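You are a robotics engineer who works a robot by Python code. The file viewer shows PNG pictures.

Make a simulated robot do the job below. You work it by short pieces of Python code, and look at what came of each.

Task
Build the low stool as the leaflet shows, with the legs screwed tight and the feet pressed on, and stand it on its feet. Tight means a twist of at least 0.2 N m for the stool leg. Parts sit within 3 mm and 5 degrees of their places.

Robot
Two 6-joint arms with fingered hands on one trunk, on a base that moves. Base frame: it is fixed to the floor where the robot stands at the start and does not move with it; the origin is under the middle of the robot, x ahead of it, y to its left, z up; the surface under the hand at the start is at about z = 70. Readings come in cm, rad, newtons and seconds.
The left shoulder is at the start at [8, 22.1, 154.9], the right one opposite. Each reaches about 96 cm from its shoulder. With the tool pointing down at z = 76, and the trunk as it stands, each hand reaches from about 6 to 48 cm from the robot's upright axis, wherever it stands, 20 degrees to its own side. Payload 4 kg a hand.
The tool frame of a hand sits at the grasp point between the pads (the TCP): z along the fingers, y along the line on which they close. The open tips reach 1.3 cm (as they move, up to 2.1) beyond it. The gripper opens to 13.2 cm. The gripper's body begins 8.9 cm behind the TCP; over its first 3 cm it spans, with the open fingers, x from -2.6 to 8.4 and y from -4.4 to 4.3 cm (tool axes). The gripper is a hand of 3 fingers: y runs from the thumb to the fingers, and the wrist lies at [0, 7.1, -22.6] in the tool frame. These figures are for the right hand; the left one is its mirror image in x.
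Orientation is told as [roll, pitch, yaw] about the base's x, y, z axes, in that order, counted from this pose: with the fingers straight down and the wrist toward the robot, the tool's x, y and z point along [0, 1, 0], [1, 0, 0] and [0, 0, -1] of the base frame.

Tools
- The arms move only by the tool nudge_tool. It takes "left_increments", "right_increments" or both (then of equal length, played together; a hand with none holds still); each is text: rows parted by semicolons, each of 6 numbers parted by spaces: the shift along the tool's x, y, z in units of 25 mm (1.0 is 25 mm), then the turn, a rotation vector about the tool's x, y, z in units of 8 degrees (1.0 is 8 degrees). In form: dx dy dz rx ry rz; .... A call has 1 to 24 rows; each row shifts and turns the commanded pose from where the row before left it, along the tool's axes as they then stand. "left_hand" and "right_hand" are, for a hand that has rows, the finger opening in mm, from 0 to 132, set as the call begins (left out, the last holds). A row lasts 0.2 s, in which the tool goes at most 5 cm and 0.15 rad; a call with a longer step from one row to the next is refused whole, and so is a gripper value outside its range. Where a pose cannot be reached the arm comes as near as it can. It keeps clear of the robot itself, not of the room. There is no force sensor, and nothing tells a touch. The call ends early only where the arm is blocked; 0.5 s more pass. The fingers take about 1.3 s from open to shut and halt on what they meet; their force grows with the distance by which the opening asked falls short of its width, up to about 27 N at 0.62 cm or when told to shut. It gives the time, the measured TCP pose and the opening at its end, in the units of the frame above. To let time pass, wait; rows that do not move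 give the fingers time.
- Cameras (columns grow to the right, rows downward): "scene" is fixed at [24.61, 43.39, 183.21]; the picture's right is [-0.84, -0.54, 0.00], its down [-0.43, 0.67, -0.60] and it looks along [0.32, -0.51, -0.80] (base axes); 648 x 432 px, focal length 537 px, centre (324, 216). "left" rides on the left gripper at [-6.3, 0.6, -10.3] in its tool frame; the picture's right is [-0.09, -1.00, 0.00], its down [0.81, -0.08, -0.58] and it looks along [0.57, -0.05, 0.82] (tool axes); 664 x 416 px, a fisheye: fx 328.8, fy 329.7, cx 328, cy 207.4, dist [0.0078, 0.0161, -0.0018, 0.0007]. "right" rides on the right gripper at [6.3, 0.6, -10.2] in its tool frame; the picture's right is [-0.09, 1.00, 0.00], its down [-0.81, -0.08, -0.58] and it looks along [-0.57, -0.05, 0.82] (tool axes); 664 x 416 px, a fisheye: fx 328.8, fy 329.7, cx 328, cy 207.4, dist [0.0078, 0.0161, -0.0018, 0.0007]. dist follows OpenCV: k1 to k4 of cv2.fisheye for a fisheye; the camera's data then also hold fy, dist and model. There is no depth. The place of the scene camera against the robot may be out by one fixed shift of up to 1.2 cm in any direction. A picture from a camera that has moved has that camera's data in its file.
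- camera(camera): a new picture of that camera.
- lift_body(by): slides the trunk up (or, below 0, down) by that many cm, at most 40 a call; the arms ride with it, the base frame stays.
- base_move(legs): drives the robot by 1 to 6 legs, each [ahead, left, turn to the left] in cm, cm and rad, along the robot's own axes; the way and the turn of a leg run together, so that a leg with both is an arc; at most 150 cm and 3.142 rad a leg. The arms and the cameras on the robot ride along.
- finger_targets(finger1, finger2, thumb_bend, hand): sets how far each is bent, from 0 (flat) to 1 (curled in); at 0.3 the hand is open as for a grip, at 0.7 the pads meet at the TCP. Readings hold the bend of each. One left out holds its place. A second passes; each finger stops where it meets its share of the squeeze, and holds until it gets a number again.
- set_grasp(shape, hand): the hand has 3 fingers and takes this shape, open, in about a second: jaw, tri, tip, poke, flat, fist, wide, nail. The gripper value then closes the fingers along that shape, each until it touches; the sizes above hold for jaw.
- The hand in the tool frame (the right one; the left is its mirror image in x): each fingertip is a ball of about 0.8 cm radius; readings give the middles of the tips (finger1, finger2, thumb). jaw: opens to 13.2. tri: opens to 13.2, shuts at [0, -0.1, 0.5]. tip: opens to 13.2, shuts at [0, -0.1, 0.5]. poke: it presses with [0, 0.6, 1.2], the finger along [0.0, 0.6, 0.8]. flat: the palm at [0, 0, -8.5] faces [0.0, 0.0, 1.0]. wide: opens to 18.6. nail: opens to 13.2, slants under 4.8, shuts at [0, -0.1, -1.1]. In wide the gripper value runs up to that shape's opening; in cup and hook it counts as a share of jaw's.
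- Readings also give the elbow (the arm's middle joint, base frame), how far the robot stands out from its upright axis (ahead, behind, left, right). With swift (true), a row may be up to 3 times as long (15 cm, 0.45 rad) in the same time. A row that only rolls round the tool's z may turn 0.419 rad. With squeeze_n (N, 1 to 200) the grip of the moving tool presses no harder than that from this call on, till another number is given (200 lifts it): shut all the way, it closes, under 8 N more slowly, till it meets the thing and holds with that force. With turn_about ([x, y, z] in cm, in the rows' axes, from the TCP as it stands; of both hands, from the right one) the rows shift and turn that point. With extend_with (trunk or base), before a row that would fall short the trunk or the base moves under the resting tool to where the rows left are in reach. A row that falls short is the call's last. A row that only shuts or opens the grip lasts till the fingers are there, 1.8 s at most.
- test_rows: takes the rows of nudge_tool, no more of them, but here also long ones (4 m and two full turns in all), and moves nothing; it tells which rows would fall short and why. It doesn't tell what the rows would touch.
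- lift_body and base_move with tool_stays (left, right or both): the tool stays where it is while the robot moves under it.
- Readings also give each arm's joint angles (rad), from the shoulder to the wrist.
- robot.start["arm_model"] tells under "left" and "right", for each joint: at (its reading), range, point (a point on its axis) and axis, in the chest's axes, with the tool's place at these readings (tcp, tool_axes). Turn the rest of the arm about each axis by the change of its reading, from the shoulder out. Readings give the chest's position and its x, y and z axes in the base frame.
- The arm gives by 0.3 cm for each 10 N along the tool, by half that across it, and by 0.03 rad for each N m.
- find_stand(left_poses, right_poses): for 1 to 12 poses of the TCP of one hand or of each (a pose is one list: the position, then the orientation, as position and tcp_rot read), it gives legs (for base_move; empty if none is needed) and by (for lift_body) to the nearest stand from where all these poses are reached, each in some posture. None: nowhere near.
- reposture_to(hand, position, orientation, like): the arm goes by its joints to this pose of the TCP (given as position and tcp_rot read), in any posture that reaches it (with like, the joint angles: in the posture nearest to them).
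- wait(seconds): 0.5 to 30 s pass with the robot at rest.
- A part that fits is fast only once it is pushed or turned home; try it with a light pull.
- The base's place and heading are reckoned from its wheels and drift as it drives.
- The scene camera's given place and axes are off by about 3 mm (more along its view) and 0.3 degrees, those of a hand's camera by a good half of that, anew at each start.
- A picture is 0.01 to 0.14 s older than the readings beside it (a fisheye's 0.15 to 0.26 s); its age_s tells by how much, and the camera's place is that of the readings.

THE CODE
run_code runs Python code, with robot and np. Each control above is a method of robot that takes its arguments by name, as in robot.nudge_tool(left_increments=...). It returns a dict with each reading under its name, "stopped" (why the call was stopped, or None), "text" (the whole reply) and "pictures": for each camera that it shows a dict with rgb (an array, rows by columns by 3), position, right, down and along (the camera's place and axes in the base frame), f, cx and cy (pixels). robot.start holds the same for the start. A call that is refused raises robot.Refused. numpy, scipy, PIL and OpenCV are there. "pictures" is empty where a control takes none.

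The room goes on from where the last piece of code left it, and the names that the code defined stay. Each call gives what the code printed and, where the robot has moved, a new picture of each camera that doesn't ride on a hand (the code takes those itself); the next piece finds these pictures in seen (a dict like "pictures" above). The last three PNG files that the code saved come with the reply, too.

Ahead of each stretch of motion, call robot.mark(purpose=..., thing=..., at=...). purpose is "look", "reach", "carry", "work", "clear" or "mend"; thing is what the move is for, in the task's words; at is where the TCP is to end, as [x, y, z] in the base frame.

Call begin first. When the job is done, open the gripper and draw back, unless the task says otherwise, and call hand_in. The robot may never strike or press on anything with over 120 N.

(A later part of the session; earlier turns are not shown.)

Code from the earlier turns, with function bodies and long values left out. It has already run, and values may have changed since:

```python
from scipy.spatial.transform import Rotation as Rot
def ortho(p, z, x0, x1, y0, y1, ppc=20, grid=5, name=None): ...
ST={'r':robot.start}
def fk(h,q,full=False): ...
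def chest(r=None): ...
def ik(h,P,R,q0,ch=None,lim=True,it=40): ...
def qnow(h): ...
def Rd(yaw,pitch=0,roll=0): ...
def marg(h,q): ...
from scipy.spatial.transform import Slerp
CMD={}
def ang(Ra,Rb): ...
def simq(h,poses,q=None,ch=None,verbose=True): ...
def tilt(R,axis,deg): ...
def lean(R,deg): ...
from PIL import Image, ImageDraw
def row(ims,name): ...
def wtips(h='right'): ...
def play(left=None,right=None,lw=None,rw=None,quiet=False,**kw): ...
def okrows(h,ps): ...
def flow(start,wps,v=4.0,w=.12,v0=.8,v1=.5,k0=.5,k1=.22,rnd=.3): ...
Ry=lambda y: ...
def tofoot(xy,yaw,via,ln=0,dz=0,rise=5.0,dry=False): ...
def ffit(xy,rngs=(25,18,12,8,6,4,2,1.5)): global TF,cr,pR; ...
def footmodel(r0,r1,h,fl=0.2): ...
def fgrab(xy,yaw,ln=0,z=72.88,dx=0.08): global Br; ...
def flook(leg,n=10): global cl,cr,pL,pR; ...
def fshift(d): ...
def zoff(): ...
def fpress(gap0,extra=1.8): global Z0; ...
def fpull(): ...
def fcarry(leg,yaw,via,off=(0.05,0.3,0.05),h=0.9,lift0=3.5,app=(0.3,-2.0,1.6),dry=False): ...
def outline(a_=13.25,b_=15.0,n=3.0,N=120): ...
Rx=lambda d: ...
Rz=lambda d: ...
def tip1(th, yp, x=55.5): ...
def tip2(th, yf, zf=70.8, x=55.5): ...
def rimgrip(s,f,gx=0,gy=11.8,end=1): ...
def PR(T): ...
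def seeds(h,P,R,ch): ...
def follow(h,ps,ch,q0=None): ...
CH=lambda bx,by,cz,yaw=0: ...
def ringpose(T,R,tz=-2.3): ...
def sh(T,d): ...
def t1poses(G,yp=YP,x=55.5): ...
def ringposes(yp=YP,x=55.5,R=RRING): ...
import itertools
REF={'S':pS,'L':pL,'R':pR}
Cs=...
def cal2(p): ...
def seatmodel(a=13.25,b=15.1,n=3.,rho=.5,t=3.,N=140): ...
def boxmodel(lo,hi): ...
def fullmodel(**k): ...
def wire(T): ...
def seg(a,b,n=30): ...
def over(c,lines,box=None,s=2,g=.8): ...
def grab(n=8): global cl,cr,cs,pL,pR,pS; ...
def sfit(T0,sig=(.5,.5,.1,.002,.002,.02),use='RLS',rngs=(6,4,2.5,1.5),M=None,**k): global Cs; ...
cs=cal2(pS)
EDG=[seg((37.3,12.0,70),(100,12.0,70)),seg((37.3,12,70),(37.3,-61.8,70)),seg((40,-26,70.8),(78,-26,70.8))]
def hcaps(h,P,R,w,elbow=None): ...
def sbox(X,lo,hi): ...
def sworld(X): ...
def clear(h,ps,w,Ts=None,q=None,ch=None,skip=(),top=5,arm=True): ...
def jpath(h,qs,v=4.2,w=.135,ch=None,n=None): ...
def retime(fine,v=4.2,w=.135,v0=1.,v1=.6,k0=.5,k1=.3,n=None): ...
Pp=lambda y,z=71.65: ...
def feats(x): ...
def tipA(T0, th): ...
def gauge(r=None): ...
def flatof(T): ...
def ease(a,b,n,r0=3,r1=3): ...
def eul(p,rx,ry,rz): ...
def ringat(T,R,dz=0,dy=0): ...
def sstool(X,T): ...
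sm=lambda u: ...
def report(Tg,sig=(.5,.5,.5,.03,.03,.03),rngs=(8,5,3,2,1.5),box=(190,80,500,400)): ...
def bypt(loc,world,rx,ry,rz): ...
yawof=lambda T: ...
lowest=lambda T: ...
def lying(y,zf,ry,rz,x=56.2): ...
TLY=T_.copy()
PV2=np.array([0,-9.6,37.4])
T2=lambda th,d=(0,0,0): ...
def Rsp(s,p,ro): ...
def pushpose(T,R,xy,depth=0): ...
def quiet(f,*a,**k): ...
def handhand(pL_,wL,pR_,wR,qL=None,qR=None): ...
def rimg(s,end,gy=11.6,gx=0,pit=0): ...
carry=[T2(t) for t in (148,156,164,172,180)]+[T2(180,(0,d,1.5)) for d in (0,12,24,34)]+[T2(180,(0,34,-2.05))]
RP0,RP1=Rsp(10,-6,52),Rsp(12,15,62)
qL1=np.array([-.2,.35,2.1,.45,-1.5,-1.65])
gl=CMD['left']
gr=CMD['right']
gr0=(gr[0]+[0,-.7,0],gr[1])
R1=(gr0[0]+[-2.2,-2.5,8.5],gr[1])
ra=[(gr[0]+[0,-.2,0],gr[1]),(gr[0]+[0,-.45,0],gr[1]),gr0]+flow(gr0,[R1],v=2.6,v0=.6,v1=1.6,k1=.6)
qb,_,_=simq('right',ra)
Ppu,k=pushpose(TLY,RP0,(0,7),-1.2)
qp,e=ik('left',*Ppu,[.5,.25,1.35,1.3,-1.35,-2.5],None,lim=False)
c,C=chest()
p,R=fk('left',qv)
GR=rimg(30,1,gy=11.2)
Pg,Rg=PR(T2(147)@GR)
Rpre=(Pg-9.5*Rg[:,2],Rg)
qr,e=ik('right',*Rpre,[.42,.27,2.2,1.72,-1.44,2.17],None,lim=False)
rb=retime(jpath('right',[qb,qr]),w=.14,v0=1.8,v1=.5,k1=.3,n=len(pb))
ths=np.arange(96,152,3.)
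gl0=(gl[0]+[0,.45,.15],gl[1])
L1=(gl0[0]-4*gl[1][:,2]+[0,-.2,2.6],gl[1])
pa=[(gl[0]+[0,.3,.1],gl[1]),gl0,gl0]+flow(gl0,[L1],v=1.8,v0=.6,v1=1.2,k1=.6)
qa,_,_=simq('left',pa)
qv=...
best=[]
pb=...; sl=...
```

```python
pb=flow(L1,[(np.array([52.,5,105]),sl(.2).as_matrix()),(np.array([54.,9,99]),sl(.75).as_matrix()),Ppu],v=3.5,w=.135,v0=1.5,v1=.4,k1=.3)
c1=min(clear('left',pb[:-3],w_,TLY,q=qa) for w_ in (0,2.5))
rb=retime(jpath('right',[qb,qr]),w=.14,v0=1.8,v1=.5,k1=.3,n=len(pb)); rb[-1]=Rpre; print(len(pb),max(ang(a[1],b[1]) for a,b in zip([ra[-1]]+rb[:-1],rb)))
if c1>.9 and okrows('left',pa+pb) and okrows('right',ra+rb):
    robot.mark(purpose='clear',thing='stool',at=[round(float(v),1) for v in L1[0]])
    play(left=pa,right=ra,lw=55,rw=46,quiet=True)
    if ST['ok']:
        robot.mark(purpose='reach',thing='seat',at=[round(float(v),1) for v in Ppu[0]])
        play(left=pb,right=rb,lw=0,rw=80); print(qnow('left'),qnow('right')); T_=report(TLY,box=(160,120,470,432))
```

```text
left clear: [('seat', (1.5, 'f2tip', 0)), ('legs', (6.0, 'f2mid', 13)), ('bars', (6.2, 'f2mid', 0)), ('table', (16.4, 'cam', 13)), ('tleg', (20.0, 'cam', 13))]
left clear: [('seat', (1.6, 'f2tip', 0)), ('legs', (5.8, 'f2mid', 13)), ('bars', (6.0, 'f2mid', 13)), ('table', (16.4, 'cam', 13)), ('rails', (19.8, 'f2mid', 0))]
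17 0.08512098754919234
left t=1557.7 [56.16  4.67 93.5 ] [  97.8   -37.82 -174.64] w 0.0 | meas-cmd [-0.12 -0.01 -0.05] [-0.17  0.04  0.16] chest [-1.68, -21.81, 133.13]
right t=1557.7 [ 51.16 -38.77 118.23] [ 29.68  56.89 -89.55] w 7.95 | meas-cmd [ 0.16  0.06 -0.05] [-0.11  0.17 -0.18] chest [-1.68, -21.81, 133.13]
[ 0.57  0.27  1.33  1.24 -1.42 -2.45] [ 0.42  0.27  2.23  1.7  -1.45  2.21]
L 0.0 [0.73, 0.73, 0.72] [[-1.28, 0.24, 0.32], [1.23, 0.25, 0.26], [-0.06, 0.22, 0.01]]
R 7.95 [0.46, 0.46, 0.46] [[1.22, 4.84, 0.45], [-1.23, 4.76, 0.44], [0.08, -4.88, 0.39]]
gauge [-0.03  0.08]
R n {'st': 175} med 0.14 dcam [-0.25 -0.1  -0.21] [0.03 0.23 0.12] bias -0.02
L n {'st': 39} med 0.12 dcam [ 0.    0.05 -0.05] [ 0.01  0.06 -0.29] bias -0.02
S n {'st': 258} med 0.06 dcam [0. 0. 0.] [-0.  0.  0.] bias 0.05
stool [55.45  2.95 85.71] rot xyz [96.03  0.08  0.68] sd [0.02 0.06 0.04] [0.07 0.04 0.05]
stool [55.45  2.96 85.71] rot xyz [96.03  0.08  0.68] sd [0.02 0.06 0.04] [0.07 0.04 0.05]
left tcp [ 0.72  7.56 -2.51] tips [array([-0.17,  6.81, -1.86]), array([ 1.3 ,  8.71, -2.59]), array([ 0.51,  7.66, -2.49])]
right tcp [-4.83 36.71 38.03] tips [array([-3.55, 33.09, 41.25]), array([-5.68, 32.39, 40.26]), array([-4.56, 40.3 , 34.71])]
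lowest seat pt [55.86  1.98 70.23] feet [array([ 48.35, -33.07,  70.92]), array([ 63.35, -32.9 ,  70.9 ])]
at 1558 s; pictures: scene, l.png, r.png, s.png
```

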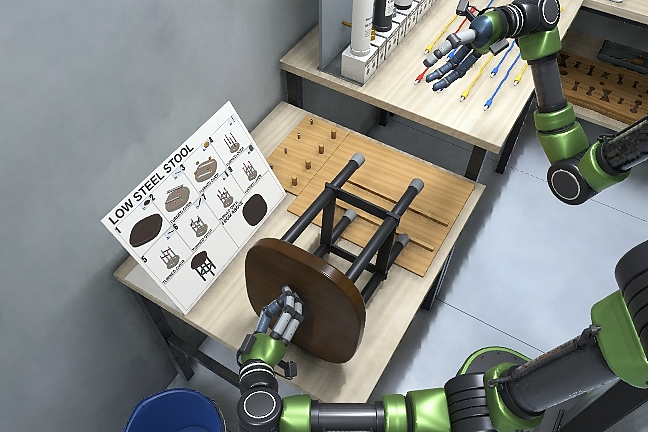

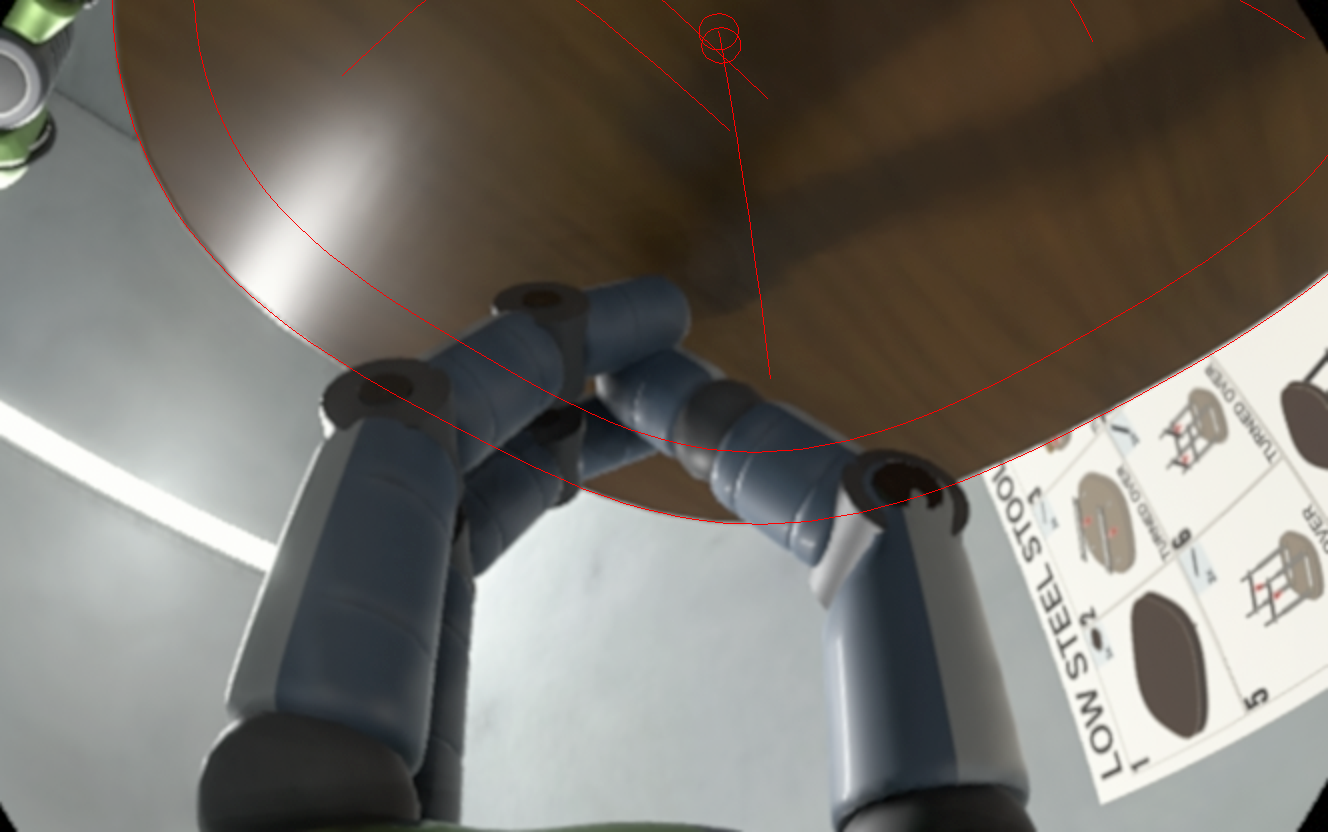

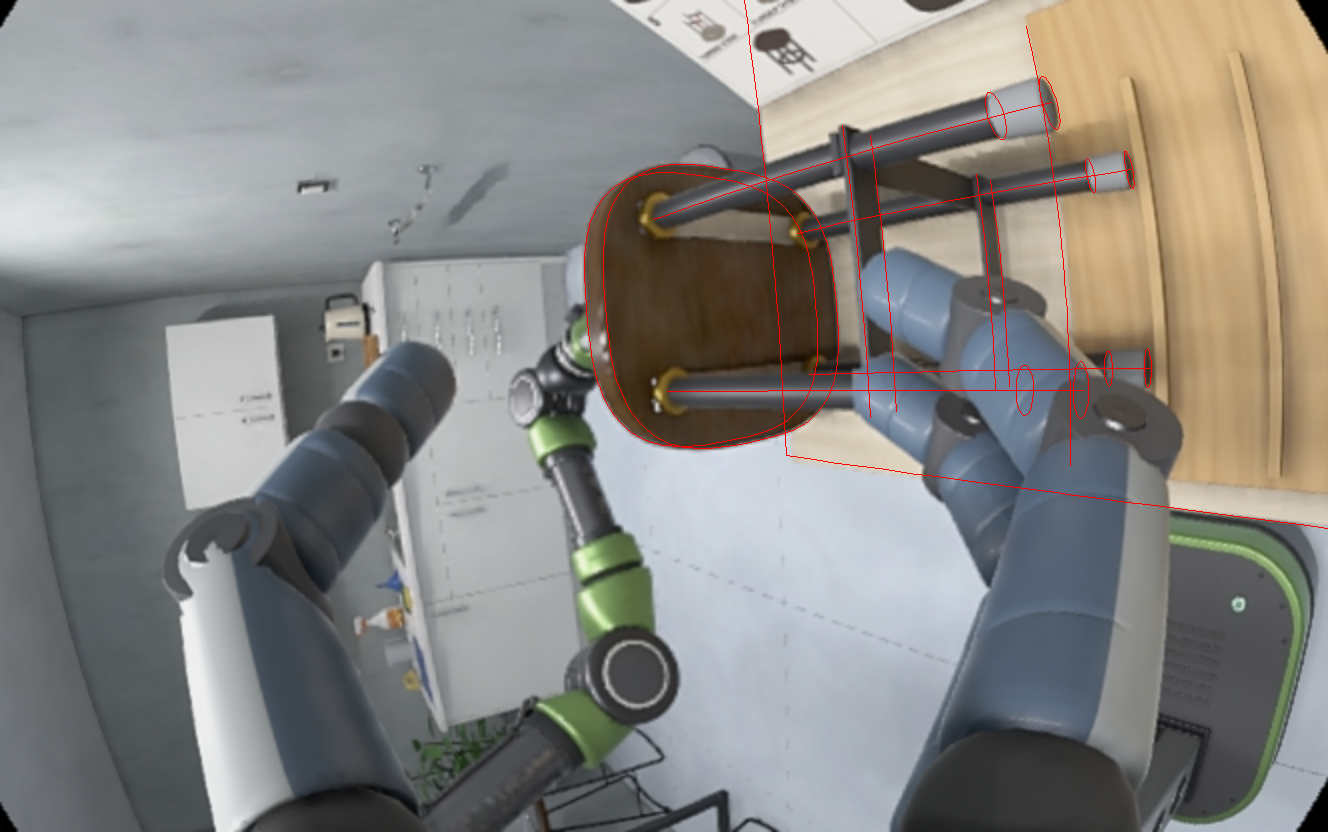

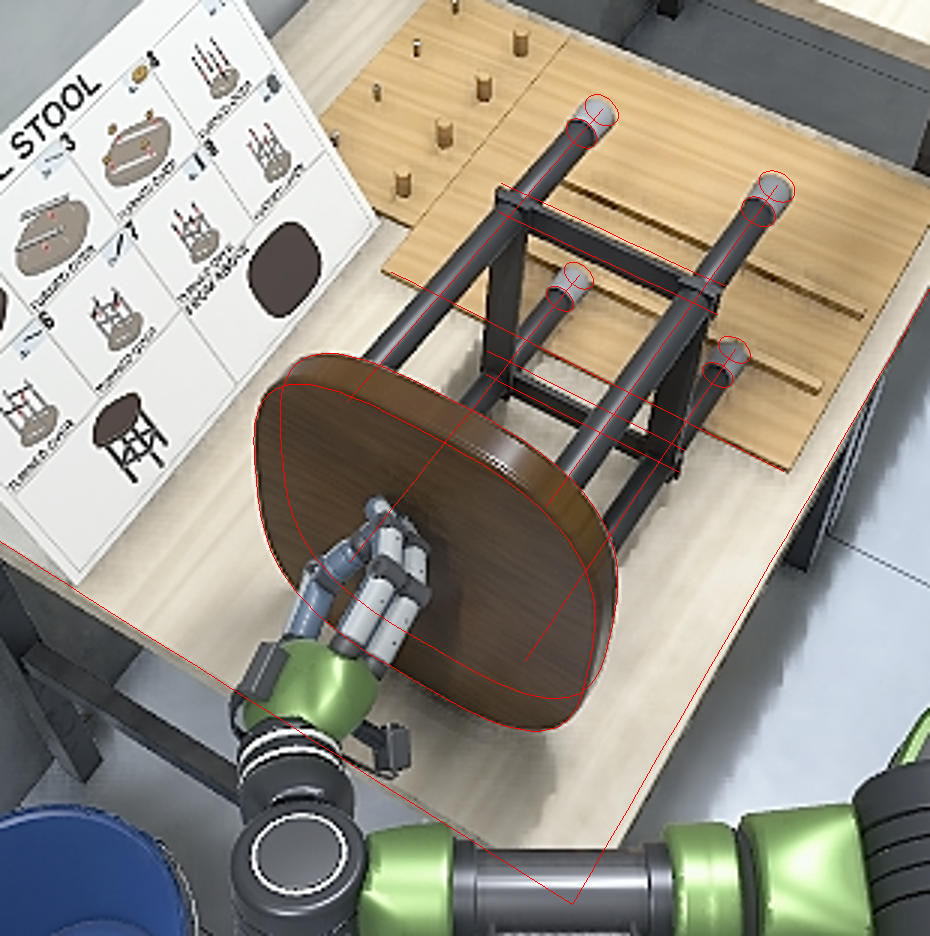

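```python
G0=gauge(); slp=Slerp([96,148],Rot.from_matrix([RP0,RP1]))
Mth=lambda th:(24.5*np.sin(np.radians(180-th))-9.5*np.cos(np.radians(180-th)))/23.4
def pushat(th,y=6.9,dep=1.5,lead=.6,u=1.,x=0):
    m=max(Mth(th),0)*u; return pushpose(T2(th),slp(np.clip(th,96,148)).as_matrix(),(x,y+lead*m),dep*m)[0]
g=CMD['left']; c0=pushpose(TLY,RP0,(0,6.9),0)[0]
pl=[(g[0]+(c0[0]-g[0])*u,g[1]) for u in (.3,.7,1)]+[pushat(96.2,u=u) for u in (0,.35,.7)]+[pushat(t) for t in (96.6,97.6,99,100.6,102.2,103.4,104.2,104.5)]
print(np.array([p for p,R in pl]).T); simq('left',pl)
if okrows('left',pl):
    robot.mark(purpose='work',thing='stool',at=[round(float(v),1) for v in pl[-1][0]])
    play(left=pl); T_=report(T2(103.5),sig=(.5,.5,.5,.05,.03,.03),rngs=(12,8,5,3,2,1.5),box=(160,120,470,432)); print('pivot',(T_@np.r_[PV2,1])[:3])
```

```text
[[56.28 56.29 56.29 56.11 56.12 56.13 56.14 56.14 56.15 56.16 56.16 56.17 56.17 56.17]
 [ 4.33  3.86  3.5   3.04  2.5   1.96  1.35  0.98  0.45 -0.17 -0.83 -1.33 -1.68 -1.81]
 [93.49 93.39 93.33 93.32 93.48 93.63 94.   94.6  95.43 96.37 97.28 97.96 98.4  98.57]]
left 14 rows; err 0.01 margin (0.55, 'row', 0, 'joint', 5) max dq 0.04 q [ 0.44  0.19  1.63  1.14 -1.37 -2.25]
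left t=1561.0 [56.18 -0.95 98.11] [  92.82  -36.38 -171.31] w 0.0 | meas-cmd [ 0.01  0.86 -0.46] [0.27 0.05 0.28] chest [-1.68, -21.45, 133.05]
L 0.0 [0.76, 0.73, 0.74] [[-1.27, -0.48, -0.07], [1.23, 0.25, 0.26], [-0.06, 0.39, -0.12]]
R 7.95 [0.46, 0.46, 0.46] [[1.22, 4.84, 0.45], [-1.23, 4.76, 0.44], [0.08, -4.88, 0.39]]
gauge [-3.01  0.66]
R n {'st': 88} med 0.18 dcam [ 0.  -1.6  2.8] [-0.67 -1.66  0.41] bias -0.49
L n {'st': 2} med 0.15 dcam [0.15 0.08 0.01] [-0.11  0.13  0.19] bias -0.03
S n {'st': 95} med 0.43 dcam [ 0. -0. -0.] [0. 0. 0.] bias -0.11
stool [54.86  0.42 89.72] rot xyz [102.59  -0.5    1.75] sd [0.05 0.14 0.18] [0.33 0.15 0.14]
stool [55.51 -0.65 86.04] rot xyz [96.76 -0.    0.95] sd [0.03 0.1  0.06] [0.24 0.08 0.06]
left tcp [ 0.67 12.03 -1.11] tips [array([ 0.3 , 10.73, -0.91]), array([ 1.22, 13.18, -1.12]), array([ 0.3, 12.2, -1.2])]
right tcp [-4.9  36.44 33.75] tips [array([-3.65, 32.87, 37.04]), array([-5.77, 32.16, 36.04]), array([-4.62, 39.99, 30.39])]
lowest seat pt [55.41 -1.43 70.54] feet [array([ 48.6 , -36.52,  70.77]), array([ 63.6 , -36.27,  70.77])]
pivot [ 56.1  -36.65  72.1 ]
at 1561 s; pictures: scene, l.png, r.png, s.png
```

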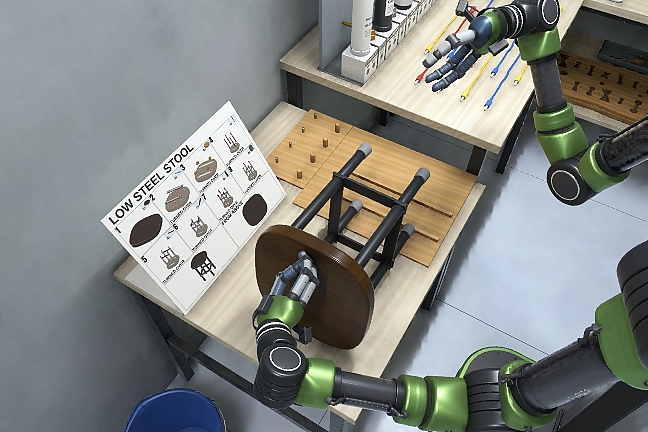

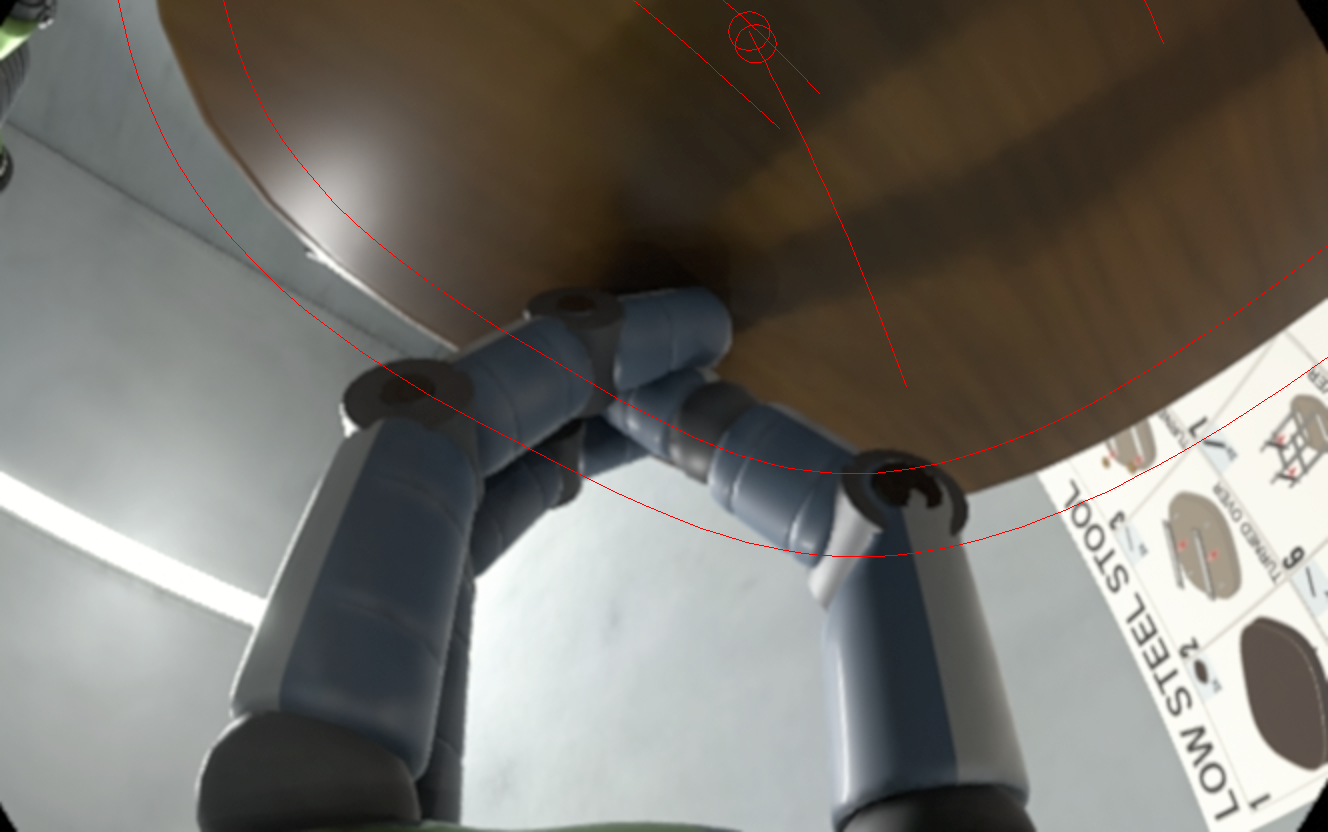

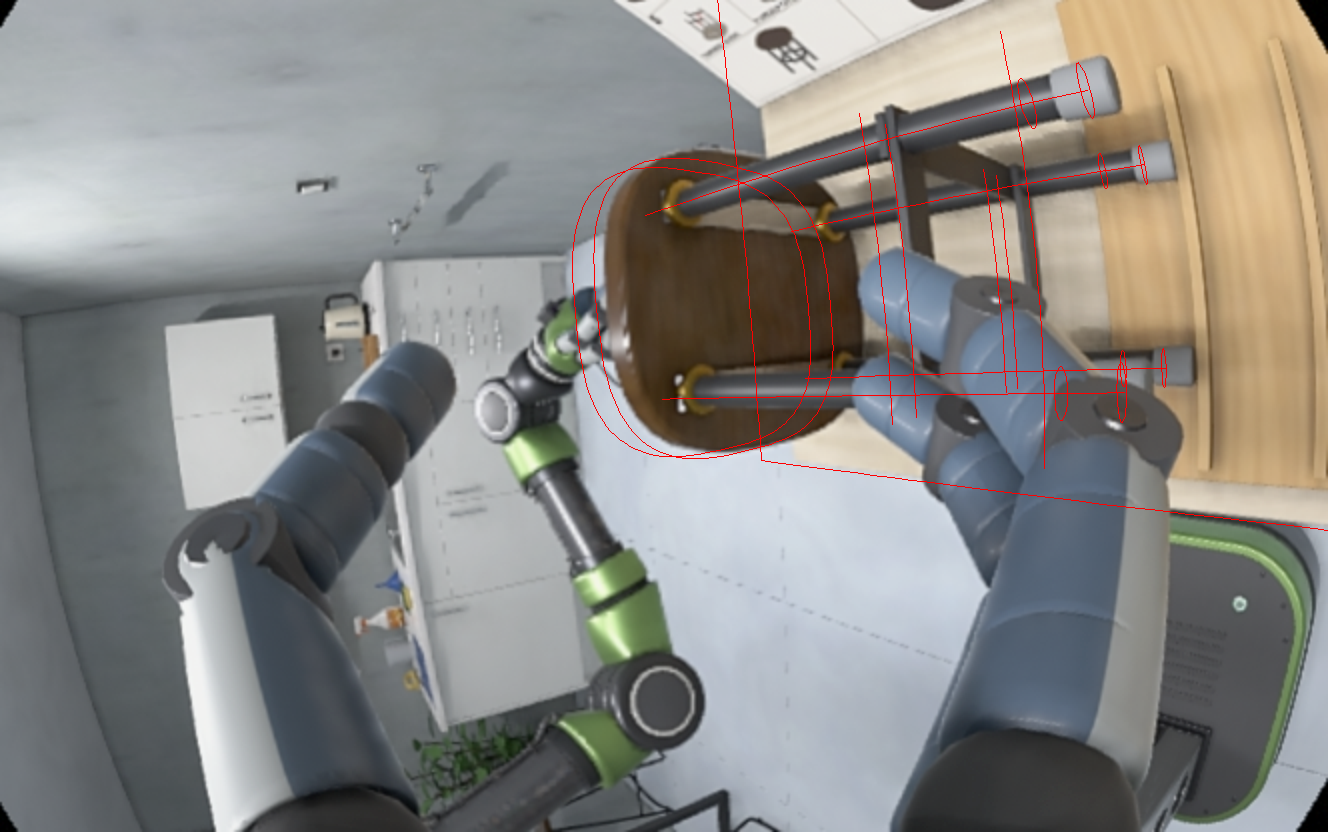

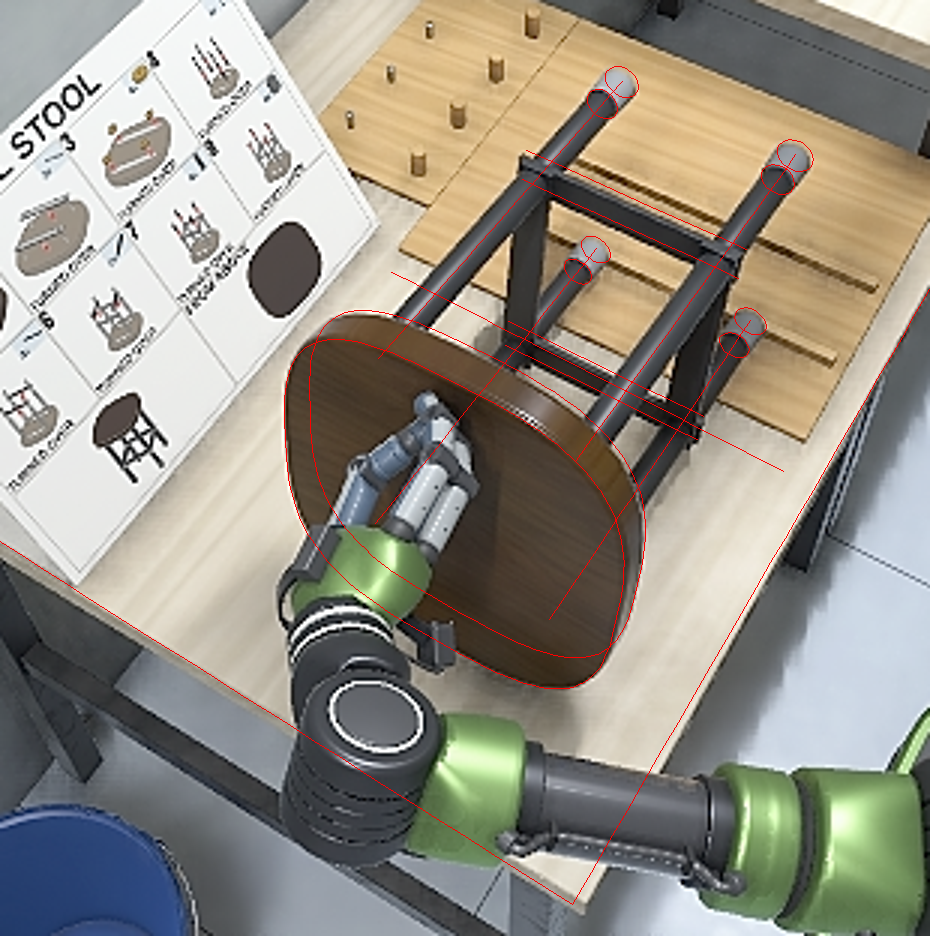

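```python
T_=sfit(eul([55.5,-.6,86],96.7,0,.95),rngs=(4,3,2,1.5)); T_=sfit(T_,rngs=(2,1.5)); TS_=sfit(T_,use='S',rngs=(2,1.5)); Ti=np.linalg.inv(T_)
print(lowest(T_),[(Ti@np.r_[t,1])[:3] for t in wtips('left')],[(T_@[x,-9.6,37.4,1])[:3] for x in(-7.5,7.5)])
p0=dict(robot.start['pictures']['scene']); c0_=cal2(p0)
a=ortho(c0_,70.8,34,104,-68,-20,ppc=12,grid=5); b=ortho(cal2(REF['S']),70.8,34,104,-68,-20,ppc=12,grid=5); c_=ortho(cs,70.8,34,104,-68,-20,ppc=12,grid=5)
Image.fromarray(np.hstack([a,b,c_])).save('o.png'); row([over(Cs['R'],wire(T_)+EDG)],'r.png'); row([over(cs,[],(220,90,500,330),5)],'s.png')
```

```text
R n {'st': 177} med 0.14 dcam [-0.41 -0.19 -0.31] [-0.05  0.16  0.12] bias 0.03
L n {'st': 13} med 0.39 dcam [-0.09  0.06  0.15] [-0.02 -0.12 -0.06] bias 0.02
S n {'st': 223} med 0.07 dcam [-0.  0.  0.] [-0. -0.  0.] bias 0.04
stool [55.57 -0.63 85.74] rot xyz [96.15  0.09  0.84] sd [0.02 0.06 0.04] [0.09 0.05 0.06]
R n {'st': 180} med 0.15 dcam [-0.47 -0.16 -0.3 ] [-0.01  0.21  0.13] bias 0.03
L n {'st': 6} med 0.43 dcam [-0.08 -0.04 -0.06] [ 0.06 -0.05 -0.05] bias 0.00
S n {'st': 223} med 0.06 dcam [0. 0. 0.] [-0. -0.  0.] bias 0.05
stool [55.57 -0.64 85.74] rot xyz [96.09  0.09  0.82] sd [0.02 0.06 0.04] [0.08 0.04 0.06]
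S n {'st': 223} med 0.07 dcam [-0. -0. -0.] [-0. -0. -0.] bias 0.04
stool [55.56 -0.63 85.77] rot xyz [96.04  0.1   0.8 ] sd [0.03 0.06 0.04] [0.08 0.04 0.06]
70.25312566418141 [array([ 0.23, 11.03, -0.81]), array([ 1.15, 13.49, -0.99]), array([ 0.22, 12.5 , -1.08])] [array([ 48.56, -36.91,  72.24]), array([ 63.56, -36.7 ,  72.22])]
Traceback (most recent call last):
  File "code542", line 6, in <module>
    Image.fromarray(np.hstack([a,b,c_])).save('o.png'); row([over(Cs['R'],wire(T_)+EDG)],'r.png'); row([over(cs,[],(220,90,500,330),5)],'s.png')
                                                                  ~~^^^^^
KeyError: 'R'
at 1561 s; pictures: o.png
```

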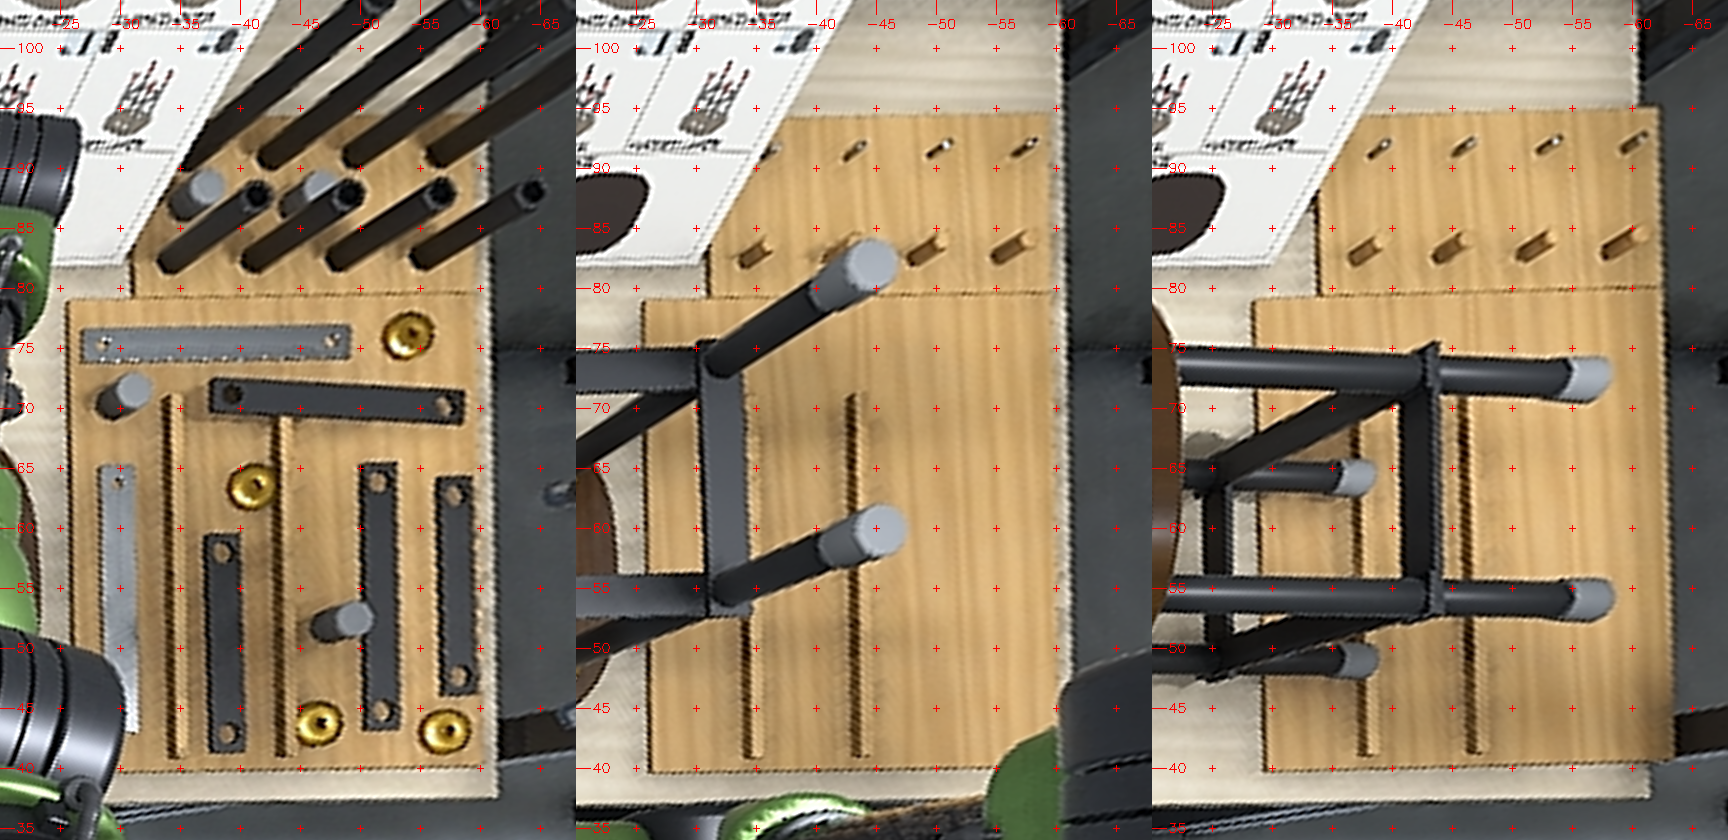

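```python
TLY=T_.copy(); YR=-37.0
T2=lambda th,d=(0,0,0): bypt(PV2,np.array([56.06,YR,72.1])+d,th,0,.9)
TRAYD=[-3.2]
def sworld(X):
    n=np.array([-26,0,15.]); n/=np.linalg.norm(n); u=np.array([15,0,26.]); u/=np.linalg.norm(u); Y=X-[82,0,70]; Z=X-[0,TRAYD[0],0]
    return dict(table=sbox(X,(36.8,-61.8,66.5),(104,12.45,70)),tray=sbox(Z,(40,-60,70),(100,-25.7,70.8)),ribs=np.minimum(sbox(Z,(41,-35,70),(71,-33.4,72.05)),sbox(Z,(41,-44,70),(71,-42.4,72.05))),
        t2=sbox(X,(38,-130,81.5),(104,-60.8,84.9)),leaflet=sbox(np.stack([Y@u,Y[...,1],Y@n],-1),(0,-30,-.5),(30.5,12.3,0)),tleg=sbox(X,(40,5,0),(46,11,67)))
def presspose(R,w,xy,depth=0):
    tp=np.array([[1.2,w/2+.82,.45],[-1.2,w/2+.82,.45],[0,-w/2-.82,.4]])@R.T; k=tp[:,2].argmin()
    return (np.array([xy[0],xy[1],70.8+.8-depth])-tp[k],R),k,np.round(tp[:,2]-tp[k,2],1)
out=[]; TT=[T2(t) for t in (120,126,132)]
for yw,ln,tl,w_,x,y in itertools.product((-88,-120),(-8,0,8),(15,30,45),(3,6),(54,58),(-54,-57,-60)):
    R=tilt(lean(Rd(yw),ln),[0,1,0],tl); p,k,dz=presspose(R,w_,(x,y)); q,e=ik('right',*p,[.2,.3,1.2,.7,-1.2,1.8],None,lim=False)
    if e>.1 or marg('right',q).min()<.2: continue
    c_=quiet(clear,'right',[p]*3,w_,TT,q=q,skip=[('tray','tip'),('tray','mid'),('table','tip'),('table','mid'),('ribs','tip'),('ribs','mid')]); out.append((c_,round(float(marg('right',q).min()),2),(yw,ln,tl,w_,x,y),int(k),dz,np.round(q,1)))
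for o in sorted(out,key=lambda o:-o[0])[:16]: print(o)
```

```text
(1.5, 0.81, (-120, -8, 15, 6, 58, -54), 1, array([0.6, 0. , 1.4]), array([ 0.3,  0.2,  1.3,  0.8, -1.2,  1.6]))
(1.4, 0.38, (-88, -8, 15, 3, 58, -54), 1, array([0.6, 0. , 1. ]), array([ 0.4,  0.4,  1.1,  0.9, -1.6,  1.1]))
(1.3, 0.42, (-88, 8, 15, 3, 58, -54), 2, array([0.9, 0.3, 0. ]), array([ 0.3,  0.3,  1.3,  0.6, -1.6,  1.1]))
(1.3, 0.79, (-120, -8, 15, 3, 58, -54), 1, array([0.6, 0. , 1. ]), array([ 0.3,  0.2,  1.3,  0.8, -1.2,  1.5]))
(1.2, 0.41, (-88, 0, 15, 6, 58, -57), 1, array([0.6, 0. , 0.4]), array([ 0.3,  0.3,  1.2,  0.7, -1.6,  1.1]))
(1.2, 0.8, (-120, 0, 15, 3, 58, -54), 1, array([0.6, 0. , 0.4]), array([ 0.3,  0.3,  1.3,  0.7, -1.2,  1.6]))
(1.1, 0.4, (-88, 0, 15, 3, 58, -57), 1, array([0.6, 0. , 0.4]), array([ 0.4,  0.4,  1.2,  0.7, -1.6,  1.1]))
(1.1, 0.79, (-120, 0, 15, 6, 58, -57), 1, array([0.6, 0. , 0.4]), array([ 0.3,  0.3,  1.3,  0.7, -1.2,  1.6]))
(0.9, 0.91, (-120, 8, 45, 6, 54, -54), 2, array([1.9, 0.2, 0. ]), array([ 0.3, -0.2,  1.7,  0.7, -0.8,  1.1]))
(0.5, 0.3, (-88, -8, 15, 6, 54, -57), 1, array([0.6, 0. , 1.4]), array([ 0.4,  0.3,  1.3,  0.9, -1.7,  1.1]))
(0.5, 0.36, (-88, -8, 15, 6, 58, -57), 1, array([0.6, 0. , 1.4]), array([ 0.4,  0.4,  1.1,  0.9, -1.6,  1.1]))
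(0.4, 0.82, (-120, 0, 15, 6, 58, -54), 1, array([0.6, 0. , 0.4]), array([ 0.2,  0.3,  1.3,  0.7, -1.2,  1.6]))
(0.4, 0.73, (-120, 8, 15, 3, 58, -54), 2, array([0.9, 0.3, 0. ]), array([ 0.3,  0.2,  1.4,  0.5, -1.3,  1.6]))
(0.3, 0.34, (-88, 0, 15, 3, 54, -57), 1, array([0.6, 0. , 0.4]), array([ 0.4,  0.3,  1.3,  0.7, -1.7,  1.1]))
(0.3, 0.52, (-88, 8, 30, 3, 54, -54), 2, array([1.2, 0. , 0. ]), array([ 0.4,  0.1,  1.5,  0.7, -1.5,  0.8]))
(0.3, 0.57, (-88, 8, 30, 3, 58, -54), 2, array([1.2, 0. , 0. ]), array([ 0.4,  0.2,  1.4,  0.7, -1.4,  0.9]))
at 1561 s; pictures: none, as the robot has not moved
```

```python
SK=[('tray','tip'),('tray','mid'),('table','tip'),('table','mid'),('ribs','tip'),('ribs','mid'),('tray','prox'),('table','prox'),('ribs','prox')]
TT=[T2(t) for t in (122,129)]
def score(v,verbose=False):
    yw,ln,tl,w_,x,y=v; R=tilt(lean(Rd(yw),ln),[0,1,0],tl); p,k,dz=presspose(R,w_,(x,y)); q,e=ik('right',*p,[.3,.2,1.3,.7,-1.2,1.6],None,lim=False)
    if e>.1 or marg('right',q).min()<.2: return -9
    if verbose: print(np.round(v,1),p[0],k,dz,q); return clear('right',[p]*2,w_,TT,q=q,skip=SK)
    return quiet(clear,'right',[p]*2,w_,TT,q=q,skip=SK)
rng=np.random.default_rng(0); lo=np.array([-170,-25,-5,2,52,-60]); hi=np.array([-60,15,55,9,60,-50]); V=[lo+(hi-lo)*rng.random(6) for i in range(260)]; S_=[score(v) for v in V]
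for it in range(2):
    top=np.argsort(S_)[::-1][:6]; NV=[np.clip(V[i]+(hi-lo)*rng.normal(size=6)*.09,lo,hi) for i in top for j in range(14)]; V+=NV; S_+=[score(v) for v in NV]
for i in np.argsort(S_)[::-1][:8]: score(V[i],True)
```

```text
[-94.   -2.5   0.7   6.1  56.2 -56.5] [ 57.68 -52.79  72.23] 1 [0.  0.  0.4] [ 0.33  0.46  1.02  0.72 -1.67  1.31]
right clear: [('feet', (2.2, 'neck', 1)), ('t2', (2.3, 'neck', 1)), ('legs', (2.8, 'neck', 1)), ('ribs', (9.6, 'palm', 0)), ('tray', (9.9, 'palm', 1))]
[-97.3  -4.8  19.9   6.8  59.6 -56.5] [ 61.09 -52.5   72.78] 1 [0.8 0.  1.2] [ 0.35  0.32  1.2   0.85 -1.43  1.15]
right clear: [('t2', (2.2, 'neck', 1)), ('feet', (2.7, 'cam', 1)), ('legs', (3.2, 'cam', 1)), ('ribs', (9.4, 'palm', 1)), ('tray', (9.6, 'palm', 0))]
[-96.4 -13.1  -0.9   2.2  57.6 -51.2] [ 56.62 -49.26  72.49] 0 [0.  0.  0.9] [ 0.34  0.44  1.01  0.9  -1.69  1.34]
right clear: [('t2', (2.0, 'neck', 1)), ('feet', (2.0, 'clamp', 1)), ('legs', (2.6, 'clamp', 1)), ('ribs', (9.4, 'palm', 0)), ('tray', (9.6, 'palm', 1))]
[-101.1   -2.9   18.3    7.1   59.5  -56. ] [ 61.31 -51.97  72.63] 1 [0.8 0.  0.9] [ 0.31  0.32  1.22  0.8  -1.38  1.25]
right clear: [('feet', (1.9, 'neck', 1)), ('legs', (2.4, 'neck', 1)), ('t2', (3.3, 'wrist', 1)), ('ribs', (9.0, 'palm', 1)), ('tray', (9.7, 'palm', 1))]
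[-101.7   -2.7   16.     8.3   58.4  -56.1] [ 60.42 -51.48  72.59] 1 [0.7 0.  0.8] [ 0.3   0.31  1.24  0.78 -1.41  1.3 ]
right clear: [('feet', (1.9, 'cam2', 1)), ('legs', (2.4, 'cam2', 1)), ('t2', (3.6, 'wrist', 0)), ('ribs', (9.0, 'palm', 1)), ('tray', (9.8, 'palm', 1))]
[-98.2  -2.5  -3.4   6.8  56.4 -56. ] [ 55.82 -51.71  72.3 ] 0 [0.  0.1 0.5] [ 0.31  0.42  1.08  0.73 -1.68  1.44]
right clear: [('feet', (1.9, 'clamp', 1)), ('legs', (2.5, 'clamp', 1)), ('t2', (3.0, 'neck', 0)), ('ribs', (9.3, 'palm', 0)), ('tray', (9.8, 'cam', 1))]
[-89.5  -2.6  21.2   6.2  59.1 -56.3] [ 60.07 -52.35  72.63] 1 [0.9 0.  0.8] [ 0.35  0.31  1.21  0.82 -1.52  1.04]
right clear: [('feet', (1.9, 'cam', 1)), ('t2', (2.1, 'neck', 1)), ('legs', (2.4, 'cam', 1)), ('ribs', (9.1, 'palm', 1)), ('tray', (9.5, 'palm', 1))]
[-90.1   0.7  -5.    6.   54.8 -57.2] [ 53.63 -53.38  72.11] 0 [0.  0.2 0.1] [ 0.32  0.41  1.1   0.64 -1.79  1.34]
right clear: [('feet', (1.9, 'neck', 1)), ('legs', (2.4, 'neck', 1)), ('t2', (2.5, 'neck', 1)), ('ribs', (9.4, 'palm', 1)), ('tray', (9.5, 'cam', 1))]
at 1561 s; pictures: none, as the robot has not moved
```

```python
RPR=tilt(lean(Rd(-95),-1.5),[0,1,0],1.5); Ppr,k,dz=presspose(RPR,6.,(56.1,-56.8),-1.2); print(Ppr[0],dz)
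sl=Slerp([0,1],Rot.from_matrix([CMD['right'][1],RPR]))
pr=flow(CMD['right'],[(np.array([54.,-46,102]),sl(.5).as_matrix()),(np.array([57.,-50.3,85]),sl(.93).as_matrix()),(Ppr[0]+[0,2,5],RPR),Ppr],v=4.2,w=.13,v0=1.2,v1=.4,k1=.3); print(len(pr))
c1=clear('right',pr,6.2,TLY,skip=SK); q,e,m=simq('right',pr)
g=CMD['left']; a1=pushpose(TLY,g[1],(.1,10.6),-.7)[0]; a2=pushpose(TLY,RP0,(0,6.),-.6)[0]
pl=flow(g,[a1,(a2[0]+[0,.3,1],a2[1]),a2],v=1.0,v0=.4,v1=.3); print(len(pl),np.array([p for p,R in pl]).T)
if c1>1.2 and m>.1 and len(pr)<=24 and okrows('right',pr) and okrows('left',pl):
    robot.mark(purpose='mend',thing='tray',at=[round(float(v),1) for v in Ppr[0]])
    play(left=pl,right=pr,rw=60); print(wtips('right')); T_=report(TLY,box=(190,80,500,400))
```

```text
[ 57.62 -53.11  73.38] [0.1 0.  0.3]
18
right clear: [('t2', (2.3, 'f1prox', 12)), ('feet', (6.7, 'thmid', 8)), ('legs', (7.2, 'thmid', 8)), ('ribs', (10.7, 'palm', 17)), ('tray', (11.0, 'palm', 17))]
right 18 rows; err 0.01 margin (0.071, 'row', 7, 'joint', 4) max dq 0.13 q [ 0.33  0.44  1.09  0.71 -1.68  1.35]
10 [[56.23 56.32 56.4  56.42 56.39 56.37 56.35 56.35 56.35 56.35]
 [-1.36 -0.67  0.04  0.44  0.64  0.8   0.91  0.87  0.77  0.67]
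 [98.27 97.82 97.1  96.21 95.26 94.45 93.82 93.29 92.91 92.6 ]]
at 1561 s; pictures: none, as the robot has not moved
```

```python
Ra=tilt(lean(Rd(-93),-28),[0,1,0],24); Rb=tilt(lean(Rd(-95),-4),[0,1,0],12)
pr=flow(CMD['right'],[(np.array([54.5,-46,102]),Ra),(np.array([57.5,-50.3,85]),Rb),(Ppr[0]+[0,2,5],tilt(RPR,[0,1,0],3)),Ppr],v=4.2,w=.13,v0=1.2,v1=.4,k1=.3); print(len(pr))
c1=clear('right',pr,6.2,TLY,skip=SK); q,e,m=simq('right',pr)
if c1>1.2 and m>.1 and len(pr)<=24 and okrows('right',pr) and okrows('left',pl):
    robot.mark(purpose='mend',thing='tray',at=[round(float(v),1) for v in Ppr[0]])
    play(left=pl,right=pr,rw=60); print(wtips('right')); T_=report(TLY,box=(190,80,500,400))
```

```text
18
right clear: [('t2', (2.3, 'f1prox', 12)), ('feet', (6.5, 'thmid', 8)), ('legs', (7.0, 'thmid', 8)), ('ribs', (10.7, 'palm', 17)), ('tray', (11.0, 'palm', 17))]
right 18 rows; err 0.00 margin (0.155, 'row', 7, 'joint', 4) max dq 0.13 q [ 0.33  0.44  1.09  0.71 -1.68  1.35]
left t=1565.2 [56.39  0.59 92.71] [  97.46  -37.7  -174.52] w 0.0 | meas-cmd [ 0.04 -0.08  0.11] [ 0.11 -0.04  0.06] chest [-1.68, -21.9, 133.14]
right t=1565.2 [ 57.84 -53.17  73.25] [  1.32   1.49 -95.17] w 5.97 | meas-cmd [ 0.22 -0.06 -0.13] [ 0.01  0.18 -0.16] chest [-1.68, -21.9, 133.14]
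[[ 58.73 -57.06  72.62]
 [ 56.27 -56.76  72.65]
 [ 58.24 -49.26  72.97]]
L 0.0 [0.76, 0.73, 0.73] [[-1.27, -0.37, 0.03], [1.23, 0.25, 0.26], [0.0, 0.25, -0.04]]
R 5.97 [0.52, 0.52, 0.52] [[1.22, 3.81, 0.56], [-1.25, 3.73, 0.47], [0.04, -3.92, 0.38]]
gauge [-0.05 -0.03]
R n {'st': 17} med 0.08 dcam [ 0.01  0.08 -0.02] [-0.07  0.02  0.04] bias -0.03
L n {'st': 41} med 0.13 dcam [-0.05  0.21 -0.15] [-0.09 -0.02 -0.39] bias -0.07
S n {'st': 246} med 0.12 dcam [ 0. -0.  0.] [ 0. -0.  0.] bias 0.03
stool [55.5  -0.7  85.75] rot xyz [96.01  0.03  0.94] sd [0.02 0.06 0.04] [0.07 0.04 0.06]
stool [55.5  -0.7  85.76] rot xyz [96.01  0.04  0.94] sd [0.02 0.06 0.04] [0.07 0.04 0.06]
left tcp [ 0.91  6.78 -2.  ] tips [array([ 0.45,  5.59, -1.64]), array([ 1.48,  7.93, -2.06]), array([ 0.7 ,  6.93, -2.03])]
right tcp [ 1.49 -6.94 53.52] tips [array([ 2.31, -7.15, 57.47]), array([-0.14, -7.16, 57.13]), array([ 1.95, -7.62, 49.67])]
lowest seat pt [55.93 -1.67 70.27] feet [array([ 48.58, -36.77,  70.96]), array([ 63.58, -36.52,  70.95])]
at 1565 s; pictures: scene, l.png, r.png, s.png
```

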